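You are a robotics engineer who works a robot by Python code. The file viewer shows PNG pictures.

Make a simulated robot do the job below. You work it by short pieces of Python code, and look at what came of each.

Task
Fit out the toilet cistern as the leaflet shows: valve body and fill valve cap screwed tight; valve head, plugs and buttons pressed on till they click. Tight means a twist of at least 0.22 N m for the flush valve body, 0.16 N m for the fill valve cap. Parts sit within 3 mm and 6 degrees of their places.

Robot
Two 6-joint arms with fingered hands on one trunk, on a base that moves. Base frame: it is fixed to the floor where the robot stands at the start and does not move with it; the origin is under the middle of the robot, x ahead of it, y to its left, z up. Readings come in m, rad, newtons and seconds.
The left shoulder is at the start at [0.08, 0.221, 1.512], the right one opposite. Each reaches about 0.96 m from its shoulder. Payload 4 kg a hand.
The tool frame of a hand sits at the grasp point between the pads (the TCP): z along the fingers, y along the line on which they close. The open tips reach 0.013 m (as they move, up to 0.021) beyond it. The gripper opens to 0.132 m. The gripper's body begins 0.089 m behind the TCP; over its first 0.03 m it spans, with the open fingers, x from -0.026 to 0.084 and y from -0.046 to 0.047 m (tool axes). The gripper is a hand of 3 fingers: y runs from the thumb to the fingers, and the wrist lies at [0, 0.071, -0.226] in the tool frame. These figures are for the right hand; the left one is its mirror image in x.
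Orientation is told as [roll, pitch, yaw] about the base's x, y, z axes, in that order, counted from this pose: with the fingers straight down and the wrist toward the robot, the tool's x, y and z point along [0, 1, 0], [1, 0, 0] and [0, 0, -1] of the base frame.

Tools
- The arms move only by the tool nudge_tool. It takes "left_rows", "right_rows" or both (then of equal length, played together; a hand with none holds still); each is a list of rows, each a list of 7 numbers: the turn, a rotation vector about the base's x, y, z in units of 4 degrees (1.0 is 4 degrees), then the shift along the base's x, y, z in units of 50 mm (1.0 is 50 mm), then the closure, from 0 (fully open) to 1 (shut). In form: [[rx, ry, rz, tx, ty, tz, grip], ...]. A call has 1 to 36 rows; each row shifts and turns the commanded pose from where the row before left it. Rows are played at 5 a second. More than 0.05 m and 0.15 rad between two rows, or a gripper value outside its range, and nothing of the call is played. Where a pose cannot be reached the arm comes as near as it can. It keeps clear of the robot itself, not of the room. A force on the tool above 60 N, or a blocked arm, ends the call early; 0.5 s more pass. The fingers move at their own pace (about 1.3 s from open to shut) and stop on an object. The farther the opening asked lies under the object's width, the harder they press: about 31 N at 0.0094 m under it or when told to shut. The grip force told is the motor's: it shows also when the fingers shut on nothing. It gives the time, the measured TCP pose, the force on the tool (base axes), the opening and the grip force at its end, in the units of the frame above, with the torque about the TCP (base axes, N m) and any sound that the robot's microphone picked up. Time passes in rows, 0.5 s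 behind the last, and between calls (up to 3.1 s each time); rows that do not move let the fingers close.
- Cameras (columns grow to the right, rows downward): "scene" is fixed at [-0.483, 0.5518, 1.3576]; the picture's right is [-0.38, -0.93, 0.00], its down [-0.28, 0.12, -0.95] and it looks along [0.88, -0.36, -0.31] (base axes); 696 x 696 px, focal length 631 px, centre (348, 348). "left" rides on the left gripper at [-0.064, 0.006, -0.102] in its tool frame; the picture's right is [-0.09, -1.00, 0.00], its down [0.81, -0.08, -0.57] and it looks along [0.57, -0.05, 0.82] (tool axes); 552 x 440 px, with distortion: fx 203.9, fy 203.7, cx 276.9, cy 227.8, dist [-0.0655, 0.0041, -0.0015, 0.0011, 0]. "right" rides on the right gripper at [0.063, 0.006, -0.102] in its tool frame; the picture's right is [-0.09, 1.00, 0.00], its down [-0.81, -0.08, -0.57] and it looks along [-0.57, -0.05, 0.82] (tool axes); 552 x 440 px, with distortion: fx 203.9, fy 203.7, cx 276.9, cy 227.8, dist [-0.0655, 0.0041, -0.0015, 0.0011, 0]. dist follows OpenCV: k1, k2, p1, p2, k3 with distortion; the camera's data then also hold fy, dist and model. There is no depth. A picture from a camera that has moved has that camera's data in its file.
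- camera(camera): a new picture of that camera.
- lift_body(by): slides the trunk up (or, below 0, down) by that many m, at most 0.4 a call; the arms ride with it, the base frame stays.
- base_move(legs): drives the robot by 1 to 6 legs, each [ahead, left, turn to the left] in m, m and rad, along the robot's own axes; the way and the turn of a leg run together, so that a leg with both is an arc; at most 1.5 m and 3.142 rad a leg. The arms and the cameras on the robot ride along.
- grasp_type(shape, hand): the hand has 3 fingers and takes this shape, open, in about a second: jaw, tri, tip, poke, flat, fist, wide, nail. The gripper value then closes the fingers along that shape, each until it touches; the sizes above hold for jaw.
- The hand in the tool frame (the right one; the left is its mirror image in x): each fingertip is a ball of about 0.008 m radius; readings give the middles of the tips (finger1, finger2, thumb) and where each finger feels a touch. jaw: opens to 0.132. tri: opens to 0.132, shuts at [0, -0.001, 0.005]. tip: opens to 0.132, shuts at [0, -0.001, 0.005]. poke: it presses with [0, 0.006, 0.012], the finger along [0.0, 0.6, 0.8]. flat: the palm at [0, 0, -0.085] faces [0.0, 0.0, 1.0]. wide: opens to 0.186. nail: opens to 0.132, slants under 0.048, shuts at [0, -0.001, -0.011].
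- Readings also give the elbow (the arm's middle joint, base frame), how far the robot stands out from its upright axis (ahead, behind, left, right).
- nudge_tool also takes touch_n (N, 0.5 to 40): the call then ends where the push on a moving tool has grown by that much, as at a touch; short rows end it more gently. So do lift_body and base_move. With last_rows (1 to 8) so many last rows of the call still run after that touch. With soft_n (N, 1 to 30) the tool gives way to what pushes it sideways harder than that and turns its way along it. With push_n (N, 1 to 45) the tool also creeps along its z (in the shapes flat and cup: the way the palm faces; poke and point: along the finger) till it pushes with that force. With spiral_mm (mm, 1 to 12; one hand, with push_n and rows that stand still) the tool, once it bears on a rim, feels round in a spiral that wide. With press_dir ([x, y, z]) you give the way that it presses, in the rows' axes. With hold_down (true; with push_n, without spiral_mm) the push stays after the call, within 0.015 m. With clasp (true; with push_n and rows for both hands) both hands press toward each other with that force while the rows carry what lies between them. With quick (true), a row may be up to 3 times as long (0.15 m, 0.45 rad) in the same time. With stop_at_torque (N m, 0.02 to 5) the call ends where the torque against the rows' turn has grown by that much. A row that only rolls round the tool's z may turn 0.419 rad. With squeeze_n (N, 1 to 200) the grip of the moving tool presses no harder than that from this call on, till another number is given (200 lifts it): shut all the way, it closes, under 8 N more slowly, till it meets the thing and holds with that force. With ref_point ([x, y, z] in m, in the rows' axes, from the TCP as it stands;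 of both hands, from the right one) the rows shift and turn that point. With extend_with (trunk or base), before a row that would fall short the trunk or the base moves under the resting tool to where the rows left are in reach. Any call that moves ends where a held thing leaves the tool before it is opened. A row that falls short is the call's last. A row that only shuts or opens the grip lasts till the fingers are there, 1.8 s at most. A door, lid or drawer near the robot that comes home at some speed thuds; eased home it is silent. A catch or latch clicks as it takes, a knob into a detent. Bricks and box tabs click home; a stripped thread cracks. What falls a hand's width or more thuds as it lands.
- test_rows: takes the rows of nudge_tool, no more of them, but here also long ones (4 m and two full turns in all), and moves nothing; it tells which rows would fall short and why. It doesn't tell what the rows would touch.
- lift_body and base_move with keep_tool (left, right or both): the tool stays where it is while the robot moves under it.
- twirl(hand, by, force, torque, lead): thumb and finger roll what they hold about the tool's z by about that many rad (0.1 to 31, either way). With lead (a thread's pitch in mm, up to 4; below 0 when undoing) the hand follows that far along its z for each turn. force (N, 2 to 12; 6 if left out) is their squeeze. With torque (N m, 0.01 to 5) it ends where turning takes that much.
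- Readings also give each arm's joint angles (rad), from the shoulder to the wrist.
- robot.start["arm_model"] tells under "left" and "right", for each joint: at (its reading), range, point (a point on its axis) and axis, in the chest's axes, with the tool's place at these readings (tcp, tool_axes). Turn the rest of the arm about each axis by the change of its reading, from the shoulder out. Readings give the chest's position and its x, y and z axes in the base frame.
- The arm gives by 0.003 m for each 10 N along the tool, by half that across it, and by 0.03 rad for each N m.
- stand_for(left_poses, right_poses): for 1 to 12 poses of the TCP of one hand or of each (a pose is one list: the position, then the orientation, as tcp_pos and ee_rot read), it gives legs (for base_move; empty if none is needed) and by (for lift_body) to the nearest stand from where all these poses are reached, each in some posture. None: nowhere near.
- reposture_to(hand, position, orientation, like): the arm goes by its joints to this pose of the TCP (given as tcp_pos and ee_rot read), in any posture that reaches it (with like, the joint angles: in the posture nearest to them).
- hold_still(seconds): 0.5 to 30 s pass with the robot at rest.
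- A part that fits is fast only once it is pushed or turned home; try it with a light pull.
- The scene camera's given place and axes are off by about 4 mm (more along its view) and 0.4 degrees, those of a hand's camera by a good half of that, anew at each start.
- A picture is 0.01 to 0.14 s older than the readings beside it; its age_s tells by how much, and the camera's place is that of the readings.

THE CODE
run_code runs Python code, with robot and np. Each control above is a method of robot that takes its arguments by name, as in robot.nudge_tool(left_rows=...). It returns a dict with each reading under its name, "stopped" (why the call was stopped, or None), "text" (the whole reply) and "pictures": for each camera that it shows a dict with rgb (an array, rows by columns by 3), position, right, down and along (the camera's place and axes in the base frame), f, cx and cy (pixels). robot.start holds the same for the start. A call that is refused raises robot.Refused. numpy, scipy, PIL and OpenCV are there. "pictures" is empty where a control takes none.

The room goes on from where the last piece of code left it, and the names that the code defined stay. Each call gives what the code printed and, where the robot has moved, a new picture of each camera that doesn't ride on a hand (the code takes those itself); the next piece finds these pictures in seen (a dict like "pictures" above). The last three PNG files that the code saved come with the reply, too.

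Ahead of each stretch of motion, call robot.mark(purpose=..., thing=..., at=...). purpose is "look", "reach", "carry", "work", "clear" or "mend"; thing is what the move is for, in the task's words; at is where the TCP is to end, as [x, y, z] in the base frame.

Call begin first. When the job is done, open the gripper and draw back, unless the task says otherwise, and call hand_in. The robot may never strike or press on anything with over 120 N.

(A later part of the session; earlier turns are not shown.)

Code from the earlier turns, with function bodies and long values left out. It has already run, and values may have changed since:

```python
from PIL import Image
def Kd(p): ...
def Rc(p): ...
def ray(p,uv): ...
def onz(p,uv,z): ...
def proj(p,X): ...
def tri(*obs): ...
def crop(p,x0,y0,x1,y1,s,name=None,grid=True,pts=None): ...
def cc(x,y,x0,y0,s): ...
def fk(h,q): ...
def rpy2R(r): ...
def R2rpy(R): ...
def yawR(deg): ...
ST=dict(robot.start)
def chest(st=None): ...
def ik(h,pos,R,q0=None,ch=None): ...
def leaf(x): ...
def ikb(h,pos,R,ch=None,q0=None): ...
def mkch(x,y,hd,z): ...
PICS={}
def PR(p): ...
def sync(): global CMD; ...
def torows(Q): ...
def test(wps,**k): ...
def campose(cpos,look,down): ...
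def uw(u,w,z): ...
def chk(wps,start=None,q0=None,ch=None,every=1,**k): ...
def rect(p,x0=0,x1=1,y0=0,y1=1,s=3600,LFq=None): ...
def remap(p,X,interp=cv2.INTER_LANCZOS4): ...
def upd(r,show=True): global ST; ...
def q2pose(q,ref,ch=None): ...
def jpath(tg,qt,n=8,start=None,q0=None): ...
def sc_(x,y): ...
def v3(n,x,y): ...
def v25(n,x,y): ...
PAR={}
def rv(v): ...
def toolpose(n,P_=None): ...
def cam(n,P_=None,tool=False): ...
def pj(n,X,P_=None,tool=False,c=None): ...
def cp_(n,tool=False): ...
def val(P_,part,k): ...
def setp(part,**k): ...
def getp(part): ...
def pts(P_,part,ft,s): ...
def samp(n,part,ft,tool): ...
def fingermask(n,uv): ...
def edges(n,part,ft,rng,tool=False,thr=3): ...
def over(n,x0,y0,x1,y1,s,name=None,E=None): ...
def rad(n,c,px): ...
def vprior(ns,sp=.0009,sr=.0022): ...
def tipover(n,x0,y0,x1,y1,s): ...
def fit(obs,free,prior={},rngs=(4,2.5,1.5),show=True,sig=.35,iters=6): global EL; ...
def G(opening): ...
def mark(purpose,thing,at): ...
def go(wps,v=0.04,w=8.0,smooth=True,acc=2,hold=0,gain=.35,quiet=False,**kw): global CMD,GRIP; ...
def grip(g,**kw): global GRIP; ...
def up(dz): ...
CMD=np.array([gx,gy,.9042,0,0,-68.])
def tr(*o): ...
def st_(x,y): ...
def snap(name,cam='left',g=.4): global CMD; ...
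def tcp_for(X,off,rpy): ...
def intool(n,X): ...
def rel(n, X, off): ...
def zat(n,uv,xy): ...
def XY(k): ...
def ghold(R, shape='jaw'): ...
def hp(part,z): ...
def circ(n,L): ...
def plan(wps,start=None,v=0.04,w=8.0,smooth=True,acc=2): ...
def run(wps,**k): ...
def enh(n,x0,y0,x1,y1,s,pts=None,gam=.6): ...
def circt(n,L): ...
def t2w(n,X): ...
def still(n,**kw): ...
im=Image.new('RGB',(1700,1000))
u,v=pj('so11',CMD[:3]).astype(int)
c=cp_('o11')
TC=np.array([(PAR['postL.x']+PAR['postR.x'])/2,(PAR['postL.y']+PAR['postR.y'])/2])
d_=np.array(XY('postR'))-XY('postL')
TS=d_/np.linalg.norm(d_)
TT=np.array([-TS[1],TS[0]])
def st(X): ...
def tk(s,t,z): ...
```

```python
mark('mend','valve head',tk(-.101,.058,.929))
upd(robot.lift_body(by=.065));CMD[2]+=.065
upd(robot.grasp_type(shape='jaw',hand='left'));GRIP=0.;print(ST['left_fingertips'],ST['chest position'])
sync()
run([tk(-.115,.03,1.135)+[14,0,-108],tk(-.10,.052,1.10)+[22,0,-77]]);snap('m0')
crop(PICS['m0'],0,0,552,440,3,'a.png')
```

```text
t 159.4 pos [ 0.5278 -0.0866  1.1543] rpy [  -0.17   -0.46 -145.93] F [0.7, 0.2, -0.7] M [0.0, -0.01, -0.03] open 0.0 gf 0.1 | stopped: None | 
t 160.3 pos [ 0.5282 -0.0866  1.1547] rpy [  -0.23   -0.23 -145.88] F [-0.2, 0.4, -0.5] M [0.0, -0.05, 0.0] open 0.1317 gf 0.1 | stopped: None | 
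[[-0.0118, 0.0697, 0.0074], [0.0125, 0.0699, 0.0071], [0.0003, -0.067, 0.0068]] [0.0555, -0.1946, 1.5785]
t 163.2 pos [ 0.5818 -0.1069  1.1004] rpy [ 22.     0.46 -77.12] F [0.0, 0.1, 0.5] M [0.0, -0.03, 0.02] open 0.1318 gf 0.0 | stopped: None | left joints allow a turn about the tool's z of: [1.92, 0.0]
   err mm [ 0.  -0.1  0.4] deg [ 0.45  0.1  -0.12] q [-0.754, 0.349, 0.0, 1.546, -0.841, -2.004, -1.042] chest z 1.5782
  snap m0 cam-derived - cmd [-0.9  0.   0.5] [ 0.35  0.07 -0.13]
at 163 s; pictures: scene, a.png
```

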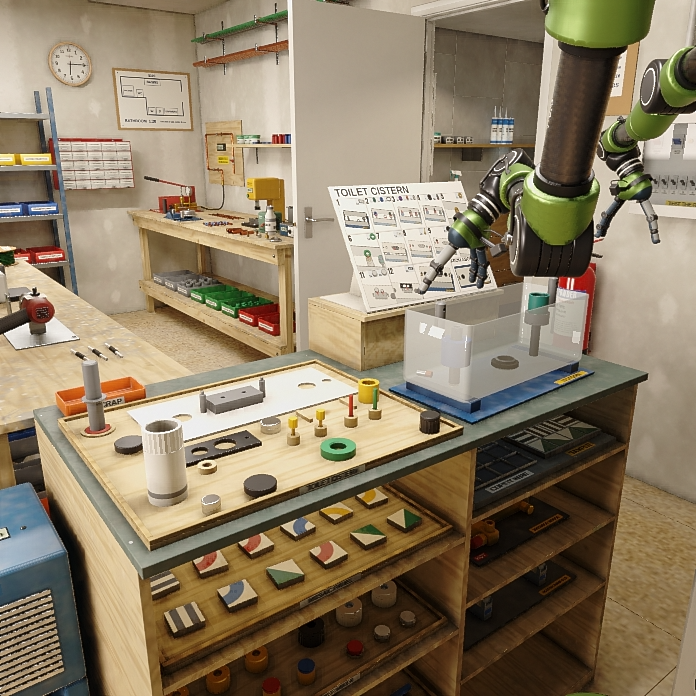

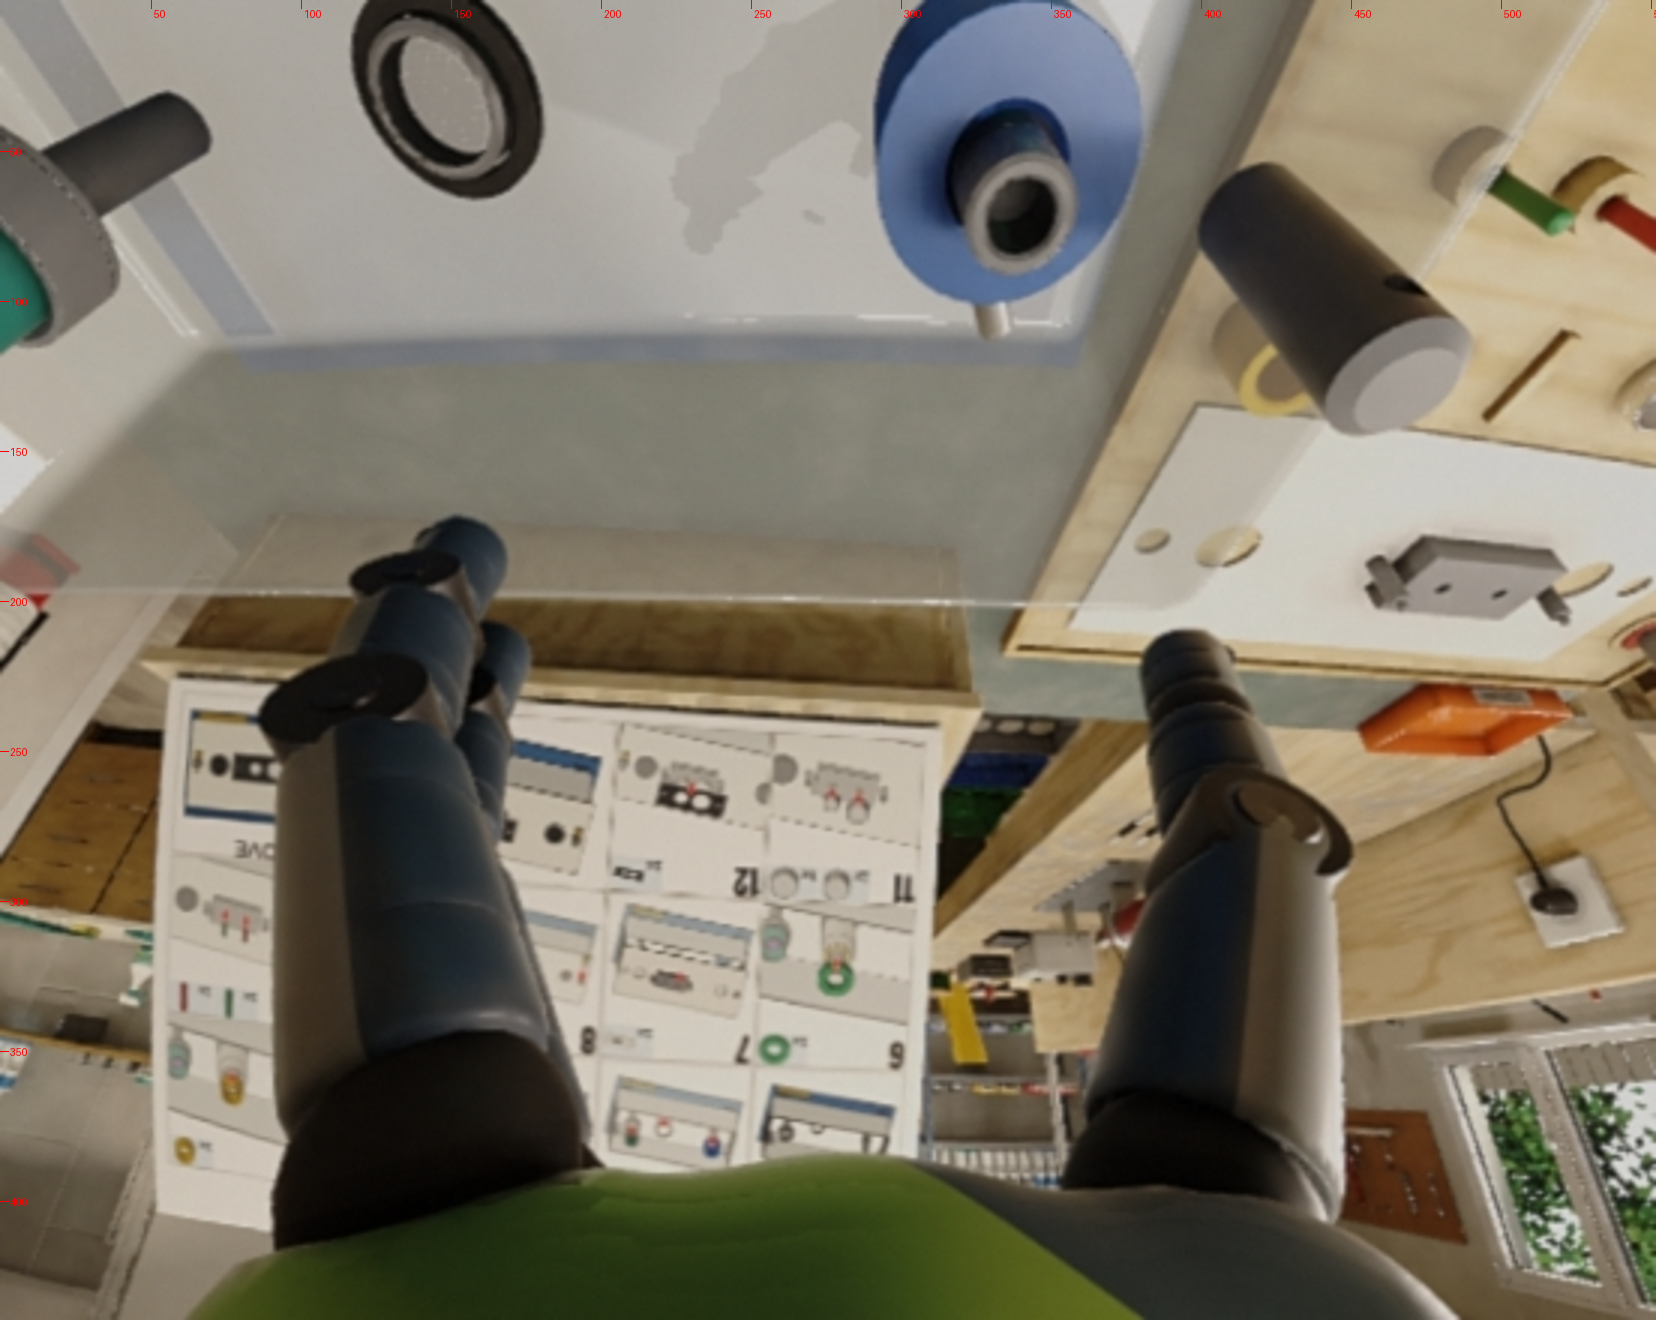

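```python
c=cp_('m0')
for px in [(300,592),(800,600),(1100,604)]: print('rim',st(onz(c,cc(*px,0,0,3),1.06)))
for px in [(300,338),(700,330),(1000,332),(1080,330),(1105,250)]: print('floor edge',st(onz(c,cc(*px,0,0,3),.914)))
print('head end',st(onz(c,cc(995,330,0,0,3),.9207)))
print('pipe',st(onz(c,cc(1019,214,0,0,3),1.028)))
snap('sm0','scene')
box=[[x,y,z] for x in(-.084,-.048) for y in(-.008,.019) for z in(-.119,-.089)]
u,v=pj('sm0',CMD[:3]).astype(int)
crop(PICS['sm0'],u-50,v-100,u+80,v+30,10,'a.png',pts=pj('sm0',t2w('m0',box)))
def tool_st(pose,X): 
    W=np.array(pose[:3])+np.array(X)@PR(pose).T;return np.c_[[st(w) for w in W],W[:,2]]
pose=tk(-.101,.057,.929)+[8,0,-77]
print('camera box',tool_st(pose,box))
print('tips',tool_st(pose,ST['left_fingertips']))
print('bulb',tool_st(pose,[[.028,0,-.11],[.028,.03,-.11],[.028,-.03,-.11],[0,-.047,-.11],[-.028,-.03,-.09],[.028,0,-.138],[0,-.07,-.04]]))
```

```text
rim [0.0598 0.0813]
rim [-0.089  0.082]
rim [-0.1717  0.0808]
floor edge [0.1418 0.0794]
floor edge [-0.0386  0.0815]
floor edge [-0.1627  0.0807]
floor edge [-0.1954  0.0786]
floor edge [-0.1953  0.0483]
head end [-0.159   0.0766]
pipe [-0.1342 -0.    ]
camera box [[-0.1175 -0.0417  1.0352]
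 [-0.1172 -0.0375  1.0054]
 [-0.0906 -0.044   1.0352]
 [-0.0903 -0.0398  1.0054]
 [-0.1145 -0.0062  1.0402]
 [-0.1141 -0.002   1.0105]
 [-0.0876 -0.0085  1.0402]
 [-0.0872 -0.0043  1.0105]]
tips [[-0.029   0.0396  0.9224]
 [-0.0274  0.0625  0.9248]
 [-0.1748  0.0641  0.9238]]
bulb [[-0.0999  0.0694  1.0418]
 [-0.07    0.0668  1.0418]
 [-0.1298  0.0719  1.0418]
 [-0.1491  0.0458  1.0379]
 [-0.1343  0.0195  1.0142]
 [-0.1003  0.0655  1.0696]
 [-0.1712  0.0575  0.9686]]
at 163 s; pictures: a.png
```

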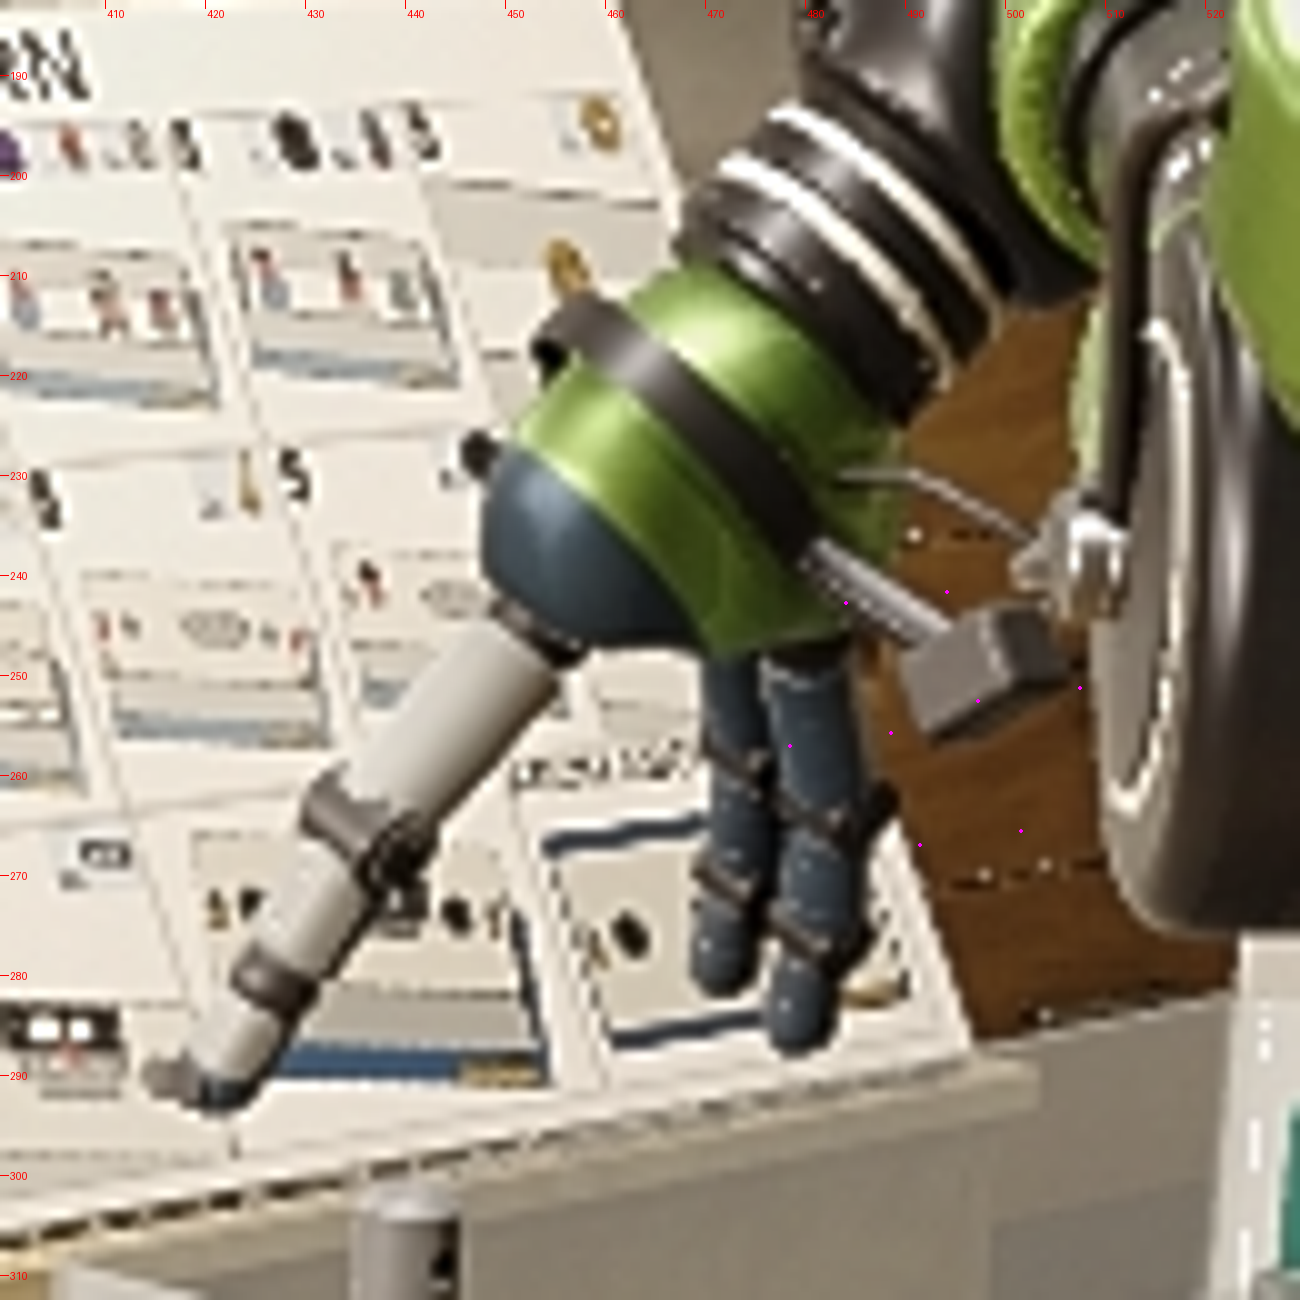

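```python
run([tk(-.101,.056,1.02)+[9,0,-77],tk(-.101,.057,.99)+[8,0,-77]],v=.025)
r=go([tk(-.101,.057,.931)+[8,0,-77]],v=.005,acc=0,touch_n=3);snap('m1');snap('sm1','scene')
im=Image.new('RGB',(1700,1000));im.paste(enh('m1',200,60,500,330,3.2),(0,0));im.paste(enh('sm1',400,320,480,400,9,gam=1.3),(970,0));im.save('a.png')
```

```text
t 165.1 pos [ 0.5837 -0.1048  0.9917] rpy [  8.08   0.17 -76.95] F [0.6, -0.6, -0.6] M [-0.01, 0.0, -0.02] open 0.1318 gf 0.0 | stopped: None | left joints allow a turn about the tool's z of: [1.92, -0.349]
   err mm [-2.5 -0.5  1.7] deg [ 0.19 -0.04  0.05] q [-0.681, 0.466, 0.0, 1.084, -0.651, -1.861, -0.965] chest z 1.5782
t 168.0 pos [ 0.5858 -0.1037  0.9314] rpy [  8.08   0.17 -76.95] F [-0.2, 0.2, -0.4] M [0.03, 0.02, 0.0] open 0.1318 gf 0.0 | stopped: None | left joints allow a turn about the tool's z of: [1.92, -4.014]
   err mm [-0.4  0.6  0.4] deg [ 0.19 -0.04  0.05] q [-0.681, 0.525, 0.0, 0.813, -0.625, -1.688, -0.836] chest z 1.5782
  snap m1 cam-derived - cmd [ 0.6 -0.   0.7] [ 0.24  0.1  -0.02]
at 168 s; pictures: scene, a.png
```

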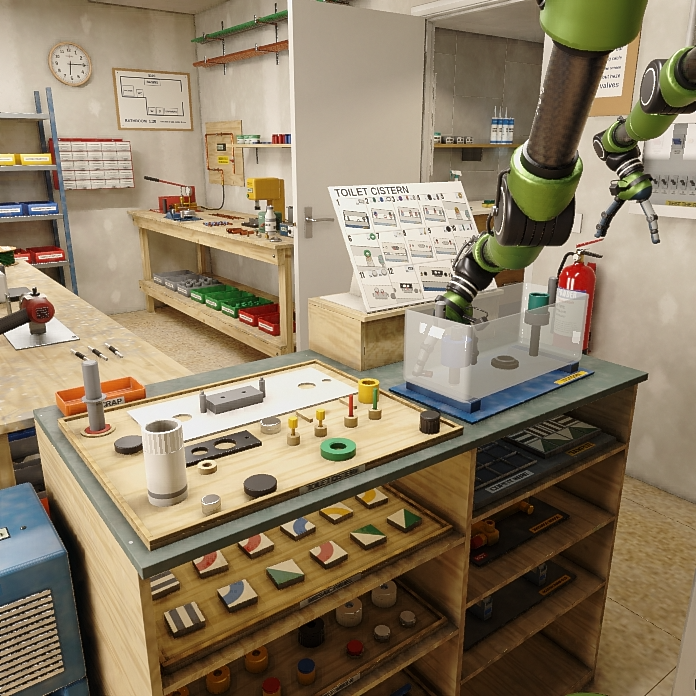

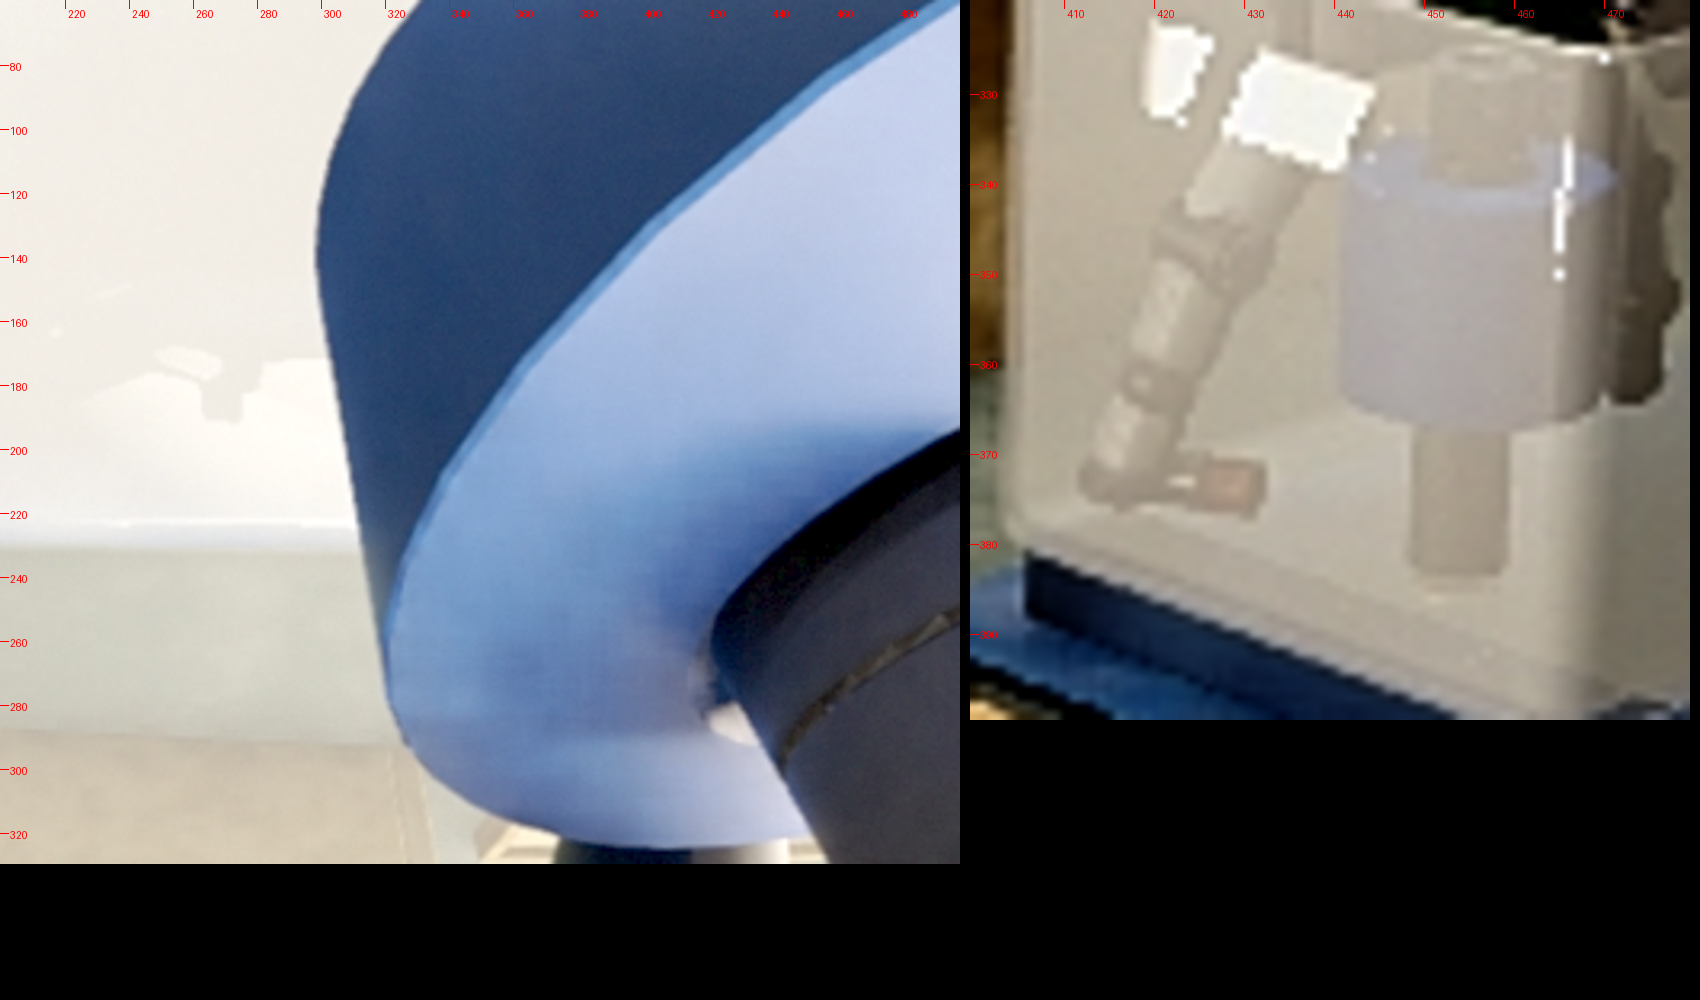

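```python
r=go([tk(-.066,.054,.931)+[8,0,-77]],v=.003,acc=0,touch_n=3);snap('m2');snap('sm2','scene')
im=Image.new('RGB',(1700,1000));im.paste(enh('m2',200,60,500,330,3.2),(0,0));im.paste(enh('sm2',400,320,480,400,9,gam=1.3),(970,0));im.save('a.png')
```

```text
t 171.3 pos [ 0.5941 -0.1383  0.9319] rpy [  8.08   0.17 -76.95] F [0.3, -0.2, -0.4] M [0.0, 0.01, 0.02] open 0.1318 gf 0.0 | stopped: None | left joints allow a turn about the tool's z of: [2.094, -0.524]
   err mm [-0.1  0.2  0.9] deg [ 0.19 -0.04  0.05] q [-0.731, 0.635, 0.0, 0.62, -0.602, -1.648, -0.749] chest z 1.5782
  snap m2 cam-derived - cmd [-1.   1.2 -1.4] [0.27 0.09 0.07]
at 171 s; pictures: scene, a.png
```

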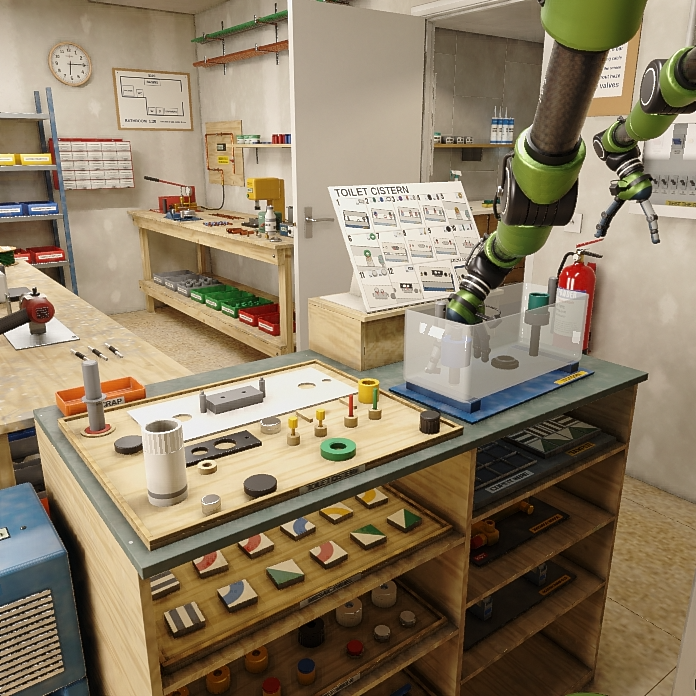

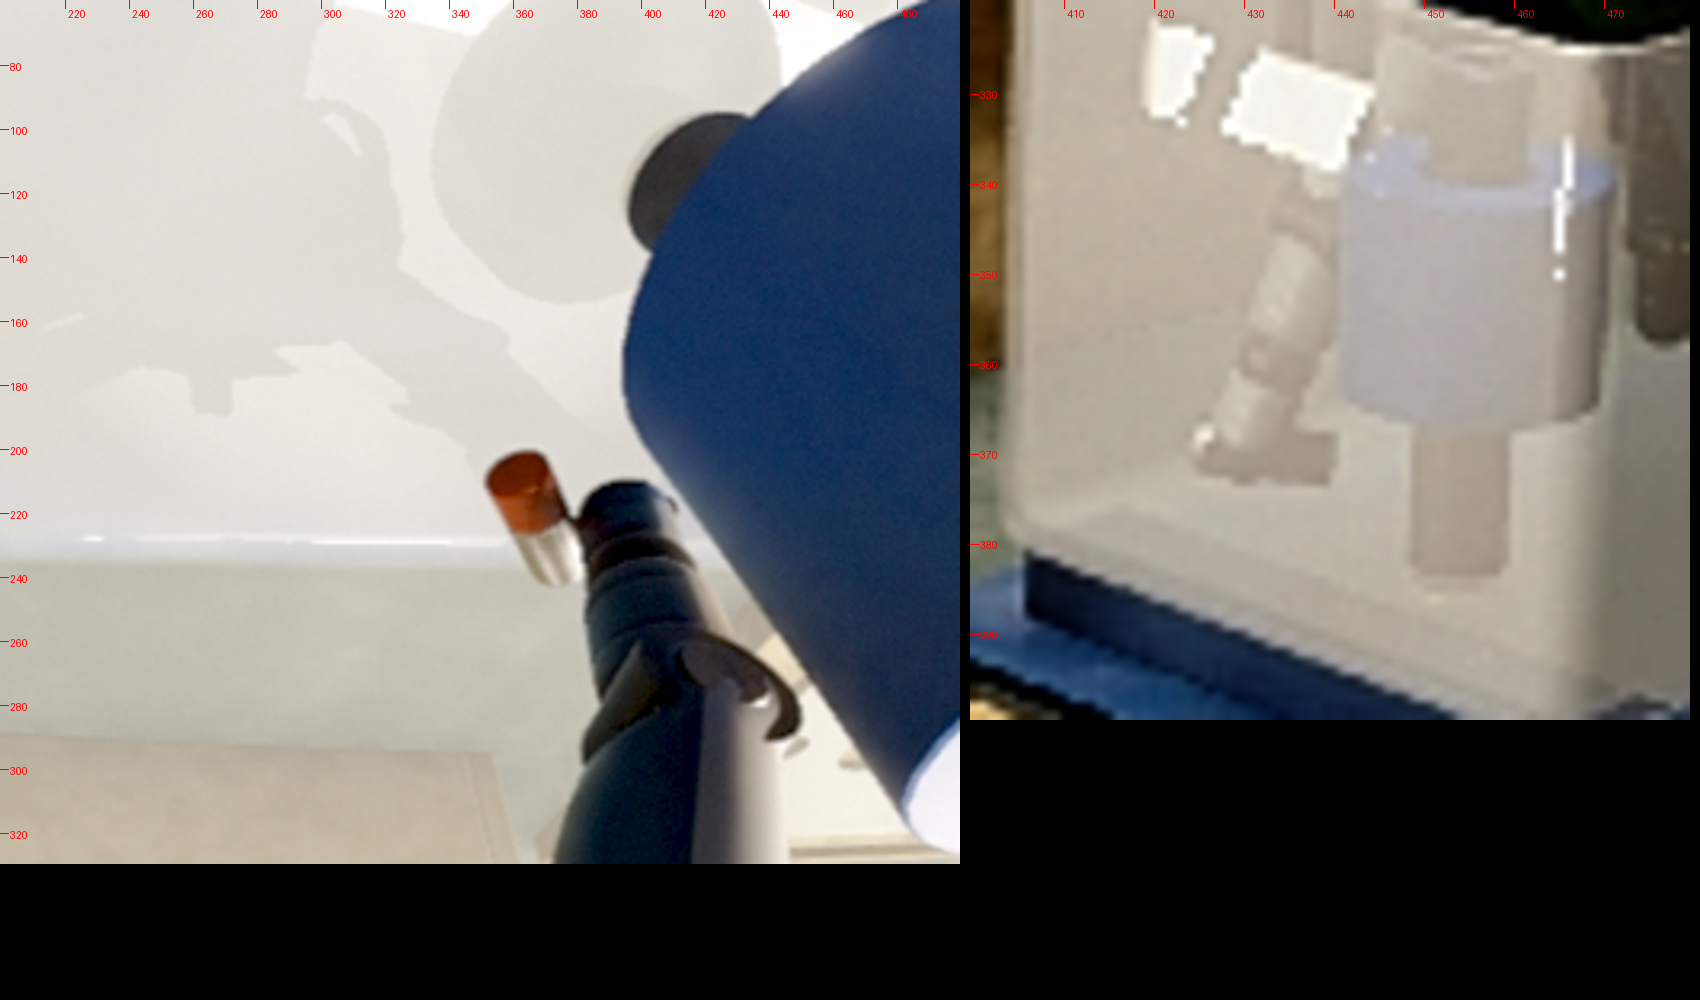

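```python
def lying(n,pa,pb,zc,r=.0064,L=.031,name='ly',box=None,s=14):
    # cylinder lying on a floor: pa / pb are rough pixels of the two end centres
    c=cp_(n);A=onz(c,pa,zc);B=onz(c,pb,zc);x0=np.r_[A[:2],np.arctan2(*(B-A)[[1,0]])]
    def outline(x,N=40):
        a=np.array([np.cos(x[2]),np.sin(x[2]),0]);b=np.array([-a[1],a[0],0]);th=np.linspace(0,2*np.pi,N,endpoint=False)[:,None]
        C=np.r_[x[:2],zc]+r*(np.cos(th)*b+np.sin(th)*[0,0,1]);return [pj(n,C+a*l) for l in (0,.012,L)]
    return x0,outline
x0,ol=lying('m2',(360.8,207.3),(376,236.5),.9207);print(x0[:2],st(x0),np.degrees(x0[2])-17.93)
enh('m2',340,190,400,255,16,np.vstack(ol(x0))).save('a.png')
```

```text
[ 0.5762 -0.0892] [-0.1184  0.0521] 35.82097700325648
at 171 s; pictures: a.png
```

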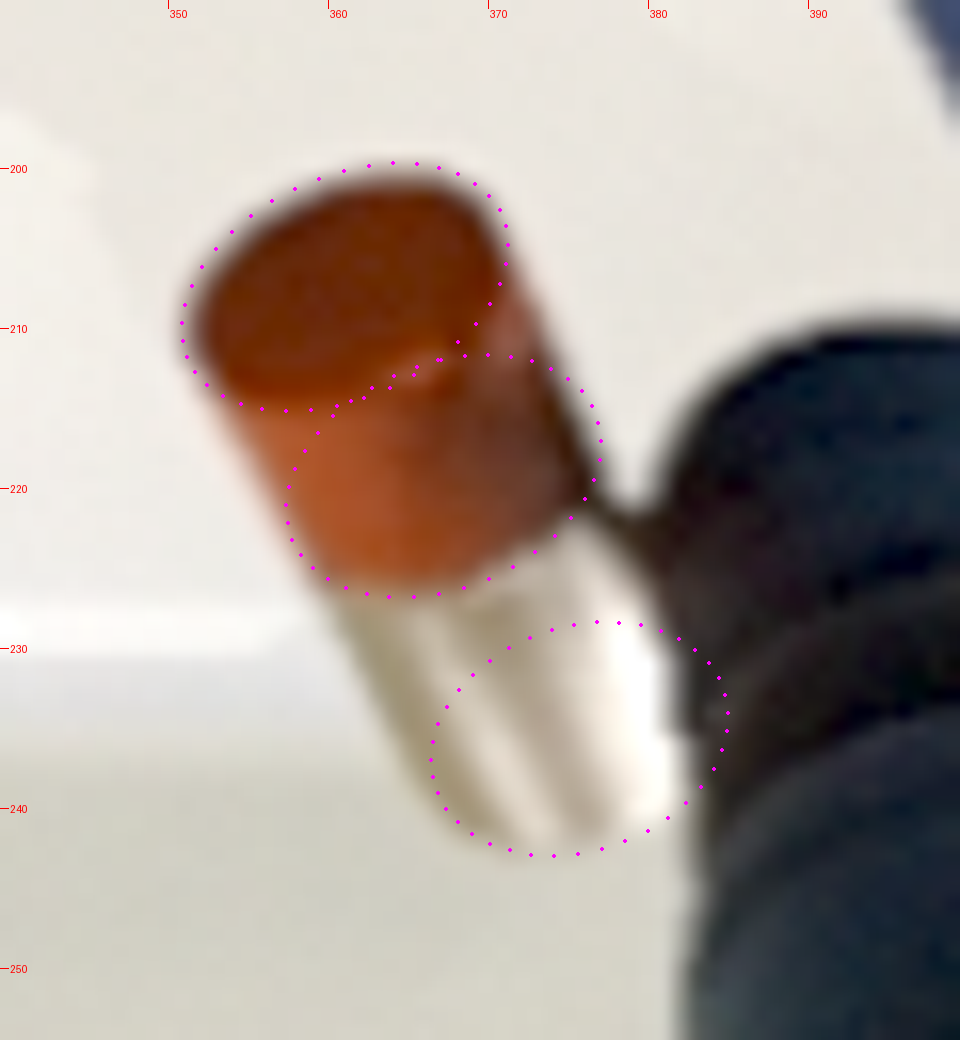

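```python
def standR(a_t,phi,tilt):
    a_t=np.array(a_t,float);a_t/=np.linalg.norm(a_t);z_t=np.array([0,0,1.]);z_t=z_t-a_t*(a_t@z_t);z_t/=np.linalg.norm(z_t)
    p,t=np.radians([phi,tilt]);zw=np.array([np.cos(t)*np.cos(p),np.cos(t)*np.sin(p),-np.sin(t)]);aw=np.array([-np.sin(t)*np.cos(p),-np.sin(t)*np.sin(p),-np.cos(t)])
    return np.array([aw,np.cross(zw,aw),zw]).T@np.array([a_t,np.cross(z_t,a_t),z_t])
cp,cR=chest()
for phi in (20,35,50,65,80,95):
    R=standR([.893,-.451,0],phi,12);pos=np.array([.393,.423,.895])-R@np.array([.028,-.011,.006])
    for dz in (0,-.065):
        q,e=ikb('left',pos,R,ch=(cp+[0,0,dz],cR),q0=[.5,0,0,1.4,.5,-1.0,.5]);print(phi,dz,pos.round(3),np.degrees(R2rpy(R)).round(0),q.round(2),round(e,3),'elbow',(cp+[0,0,dz]+cR@fk('left',q)[2]).round(2),'wrist',(pos+R@[0,.071,-.226]).round(2))
# pinch pose
A=x0[:2];a=np.array([np.cos(x0[2]),np.sin(x0[2])]);Pp=np.r_[A+.006*a,.9215]
pose=tcp_for(Pp,[.006,-.0003,.0058],[3,0,-65]);print(pose,st(pose))
print('tips',tool_st(pose,[[-.012,.022,.005],[.012,.022,.005],[0,-.023,.004]]))
print('knuckles',tool_st(pose,[[.022,.055,-.045],[-.022,.055,-.045],[-.011,-.05,-.04]]))
print('bulb',tool_st(pose,[[.028,0,-.11],[.022,.03,-.11],[-.022,-.03,-.10],[-.028,0,-.10],[0,-.047,-.11],[.028,0,-.138]]))
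print('cam',tool_st(pose,[[-.05,-.008,-.097],[-.084,-.008,-.105]]))
print(ikb('left',pose[:3],PR(pose),q0=ST['left_joint angles']))
```

```text
20 0 [0.394 0.42  0.926] [-77. -26. 104.] [ 1.04  0.21  0.    0.79  1.14 -1.39 -0.78] 0.0 elbow [0.1  0.15 1.22] wrist [0.17 0.41 1.  ]
20 -0.065 [0.394 0.42  0.926] [-77. -26. 104.] [ 1.04  0.08  0.    1.18  1.11 -1.5  -0.54] 0.0 elbow [0.09 0.1  1.14] wrist [0.17 0.41 1.  ]
35 0 [0.395 0.421 0.926] [-77. -26. 119.] [ 0.96  0.04  0.    1.01  1.27 -1.13 -0.62] 0.0 elbow [0.09 0.09 1.21] wrist [0.18 0.35 1.  ]
35 -0.065 [0.395 0.421 0.926] [-77. -26. 119.] [ 0.96 -0.06  0.    1.34  1.18 -1.21 -0.38] 0.0 elbow [0.08 0.05 1.14] wrist [0.18 0.35 1.  ]
50 0 [0.395 0.421 0.926] [-77. -26. 134.] [ 0.82 -0.07  0.    1.13  1.41 -0.79 -0.5 ] 0.0 elbow [0.08 0.05 1.2 ] wrist [0.21 0.3  1.  ]
50 -0.065 [0.395 0.421 0.926] [-77. -26. 134.] [ 0.82 -0.16  0.    1.44  1.21 -0.85 -0.22] 0.0 elbow [0.06 0.02 1.14] wrist [0.21 0.3  1.  ]
65 0 [0.396 0.422 0.926] [-77. -26. 149.] [ 0.62 -0.1   0.    1.17  1.58 -0.39 -0.45] 0.0 elbow [0.07 0.04 1.2 ] wrist [0.25 0.25 1.  ]
65 -0.065 [0.396 0.422 0.926] [-77. -26. 149.] [ 0.62 -0.2   0.    1.47  1.11 -0.44  0.06] 0.0 elbow [0.05 0.01 1.14] wrist [0.25 0.25 1.  ]
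80 0 [0.396 0.423 0.926] [-77. -26. 164.] [ 0.42 -0.07  0.    1.14  0.33  0.05  1.02] 0.0 elbow [0.08 0.05 1.2 ] wrist [0.3  0.22 1.  ]
80 -0.065 [0.396 0.423 0.926] [-77. -26. 164.] [ 0.42 -0.17  0.    1.45 -0.09 -0.17  1.44] 0.0 elbow [0.05 0.02 1.14] wrist [0.3  0.22 1.  ]
95 0 [0.396 0.424 0.926] [-77. -26. 179.] [0.27 0.03 0.   1.03 1.53 0.38 0.02] 0.0 elbow [0.11 0.06 1.21] wrist [0.35 0.2  1.  ]
95 -0.065 [0.396 0.424 0.926] [-77. -26. 179.] [ 0.27 -0.08  0.    1.36 -1.09 -0.43  2.59] 0.0 elbow [0.08 0.04 1.14] wrist [0.35 0.2  1.  ]
[np.float64(0.5741841288690271), np.float64(-0.08731908835286772), np.float64(0.9269780355641188), 3, 0, -65] [-0.1209  0.0507]
tips [[-0.0976  0.0418  0.9214]
 [-0.1005  0.0656  0.9226]
 [-0.1437  0.0481  0.923 ]]
knuckles [[-0.0687  0.077   0.9731]
 [-0.0633  0.0334  0.9708]
 [-0.1689  0.0316  0.9663]]
bulb [[-0.1236  0.0728  1.0383]
 [-0.0931  0.0705  1.038 ]
 [-0.1473  0.0201  1.0257]
 [-0.1168  0.0178  1.0254]
 [-0.1668  0.0392  1.0368]
 [-0.1234  0.0713  1.0663]]
cam [[-0.122  -0.0048  1.0212]
 [-0.1178 -0.0389  1.0274]]
(array([-0.6201,  0.5989,  0.    ,  0.6708, -0.5072, -1.7546, -0.7269]), 2.7771316212143828e-08)
at 171 s; pictures: none, as the robot has not moved
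```

```python
g=G(.027)
go([tk(-.068,.054,.935)+[8,0,-77],tk(-.068,.054,.95)+[8,0,-77]],v=.008)
go([tk(-.075,.054,.95)+[7,0,-77,g]],hold=4)
go([tk(-.108,.053,.95)+[4,0,-75],pose[:2]+[.95]+pose[3:]],v=.005,w=2,acc=0,touch_n=3);snap('m3');print(ST['left_fingertips'])
enh('m3',180,120,400,300,6,np.vstack([pj('m3',np.array([np.r_[A+l*a,.9207] for l in np.linspace(0,.031,10)]))])).save('a.png')
```

```text
t 172.7 pos [ 0.5924 -0.1371  0.9513] rpy [  8.08   0.17 -76.95] F [-0.3, 0.5, 0.8] M [-0.02, 0.03, -0.02] open 0.1318 gf 0.1 | stopped: None | left joints allow a turn about the tool's z of: [2.094, -4.014]
   err mm [-1.1 -0.5  1.3] deg [ 0.19 -0.04  0.05] q [-0.73, 0.583, 0.0, 0.775, -0.609, -1.731, -0.808] chest z 1.5782
t 174.3 pos [ 0.5906 -0.1318  0.9519] rpy [  7.22   0.17 -77.01] F [-1.1, -0.5, -0.2] M [-0.02, 0.02, 0.04] open 0.0379 gf 2.2 | stopped: None | left joints allow a turn about the tool's z of: [1.92, -4.014]
   err mm [-0.8 -1.8  1.9] deg [ 0.22 -0.17 -0.01] q [-0.717, 0.571, 0.0, 0.798, -0.607, -1.74, -0.831] chest z 1.5782
t 177.3 pos [ 0.5732 -0.0882  0.9515] rpy [  3.04   0.46 -65.55] F [0.4, -0.9, 1.1] M [-0.02, 0.0, -0.02] open 0.0271 gf 0.0 | stopped: None | left joints allow a turn about the tool's z of: [2.094, -3.84]
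   err mm [-1.  -0.9  1.5] deg [ 0.43  0.16 -0.55] q [-0.63, 0.539, 0.0, 0.855, -0.531, -1.866, -0.789] chest z 1.5782
  snap m3 cam-derived - cmd [-0.3 -1.2  0.7] [ 0.45  0.1  -0.52]
[[-0.0122, 0.0221, 0.0047], [0.0119, 0.0229, 0.0061], [0.0004, -0.0232, 0.0056]]
at 177 s; pictures: scene, a.png
```

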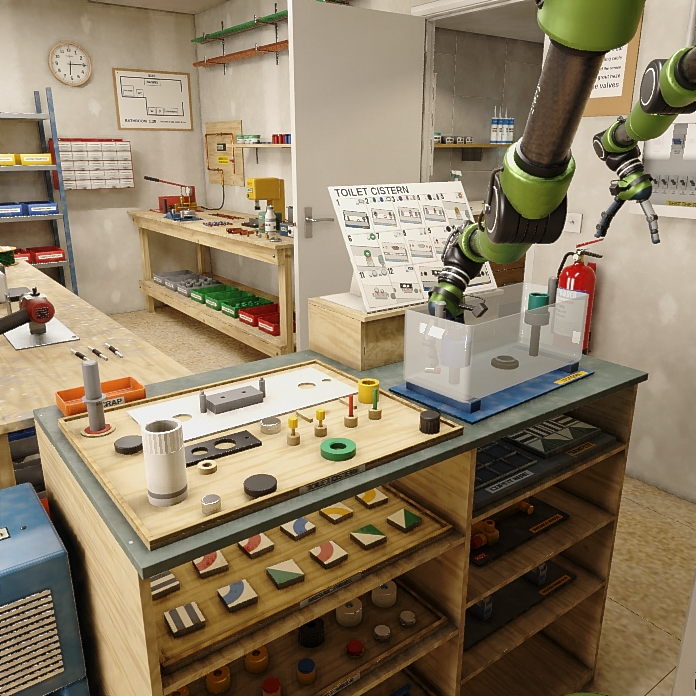

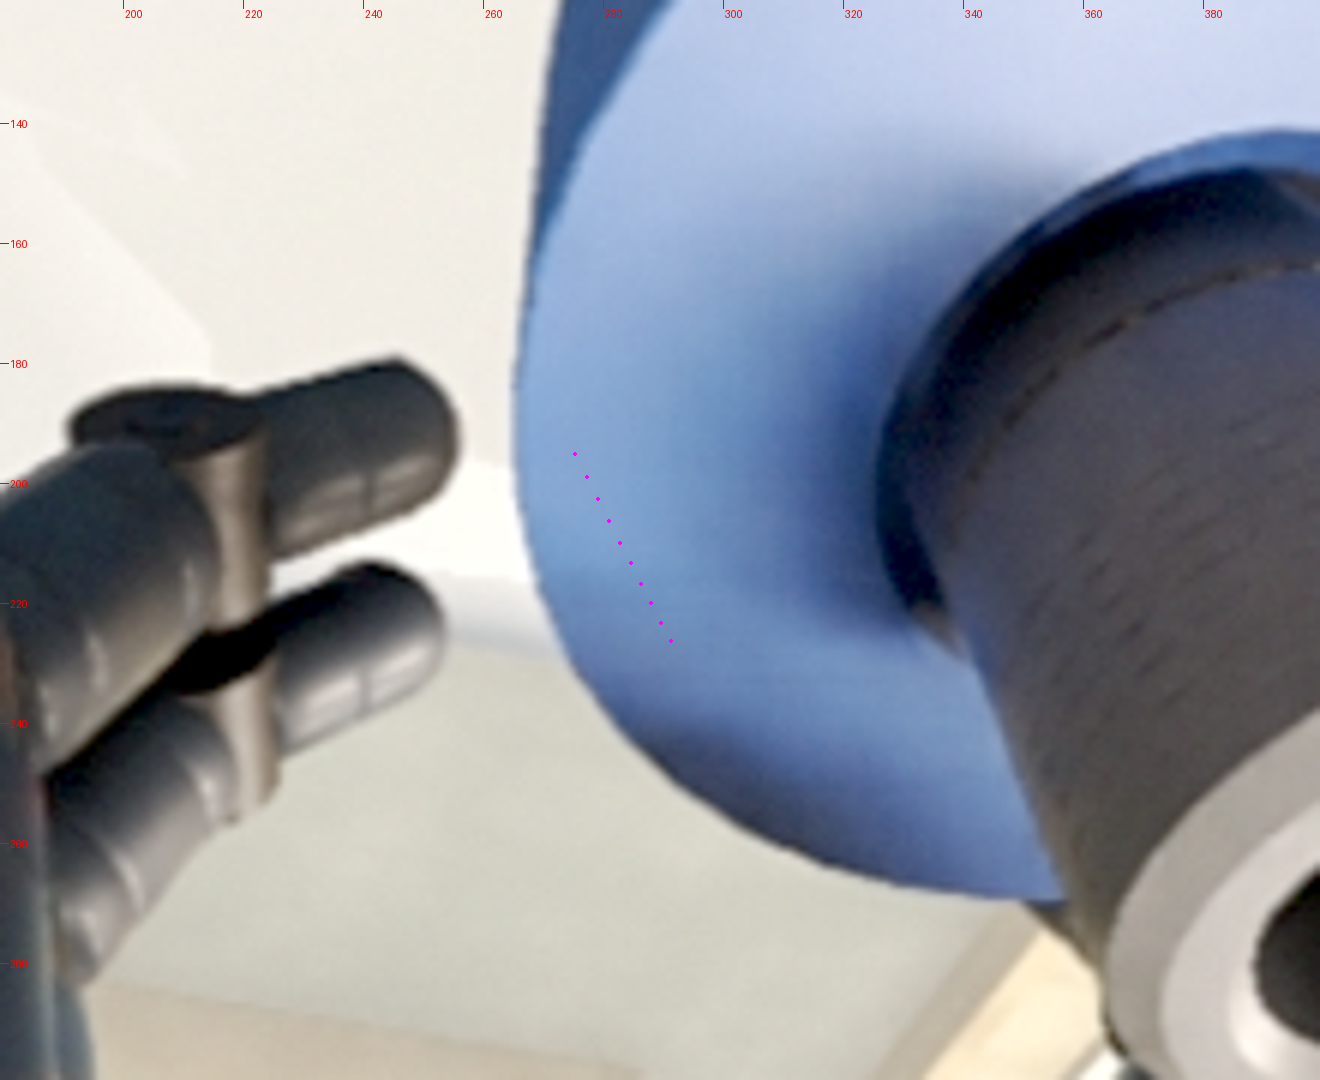

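```python
snap('sm3','scene')
def outl(n,x,zc=.9207,r=.0064):
    a=np.array([np.cos(x[2]),np.sin(x[2]),0]);b=np.array([-a[1],a[0],0]);th=np.linspace(0,2*np.pi,16,endpoint=False)[:,None]
    C=np.r_[x[:2],zc]+r*(np.cos(th)*b+np.sin(th)*[0,0,1]);return np.vstack([pj(n,C+a*l) for l in (0,.012,.031)])
im=Image.new('RGB',(1600,800));im.paste(enh('sm3',415,350,455,385,20,outl('sm3',x0),gam=1.3),(0,0));im.paste(enh('sm3',415,350,455,385,20,gam=1.3),(800,0));im.save('a.png')
```

```text
at 177 s; pictures: a.png
```

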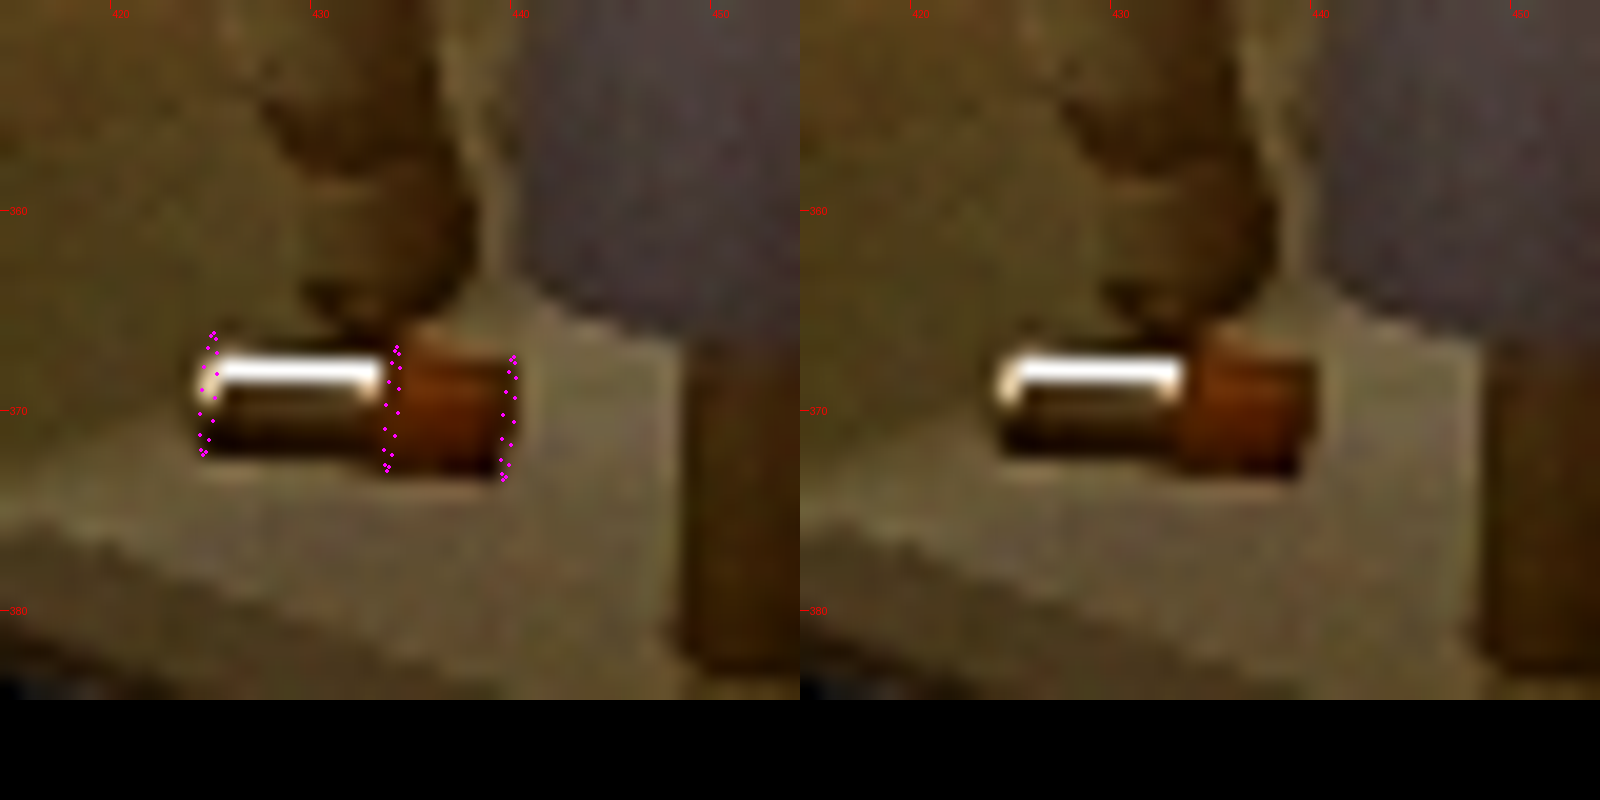

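```python
r=go([pose[:2]+[.922]+[2.5,0,-65]],v=.003,acc=0,touch_n=3);print(ST['left_tcp_pos'],st(ST['left_tcp_pos']))
if ST['left_tcp_pos'][2]<.931:
    grip(1.0,squeeze_n=6)
snap('sm4','scene');enh('sm4',415,345,455,385,20,gam=1.3).save('a.png')
```

```text
t 179.9 pos [ 0.5736 -0.0873  0.9287] rpy [  2.41   0.29 -65.43] F [0.0, -0.3, 1.1] M [0.01, 0.02, 0.02] open 0.0276 gf 0.0 | stopped: stopped in row 10 (left hand): the force on the tool changed by as much as was asked; the commanded pose now lies on the row's line, as far along as the tool got | left joints allow a turn about the tool's z of: [2.094, -3.84] stopped in row 10 (left hand): the force on the tool changed by as much as was asked; the commanded pose now lies on the row's line, as far along as the tool got
   touch [[-0.0158, 0.0215, 0.0133], None, [-0.0049, -0.0261, 0.015]]
[0.5736, -0.0873, 0.9287] [-0.1211  0.0502]
t 181.3 pos [ 0.5727 -0.0887  0.9298] rpy [  2.64   0.17 -65.43] F [-0.9, 1.1, 0.9] M [-0.01, 0.01, 0.03] open 0.0035 gf 6.1 | stopped: None | left joints allow a turn about the tool's z of: [2.094, -3.84]
   touch [None, [0.0079, 0.0068, 0.0067], [0.0025, -0.0055, 0.0057]]
   tips [[-0.0114, 0.0061, 0.0036], [0.0118, 0.0108, 0.0055], [-0.0002, -0.0106, 0.0039]]
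at 181 s; pictures: scene, a.png
```

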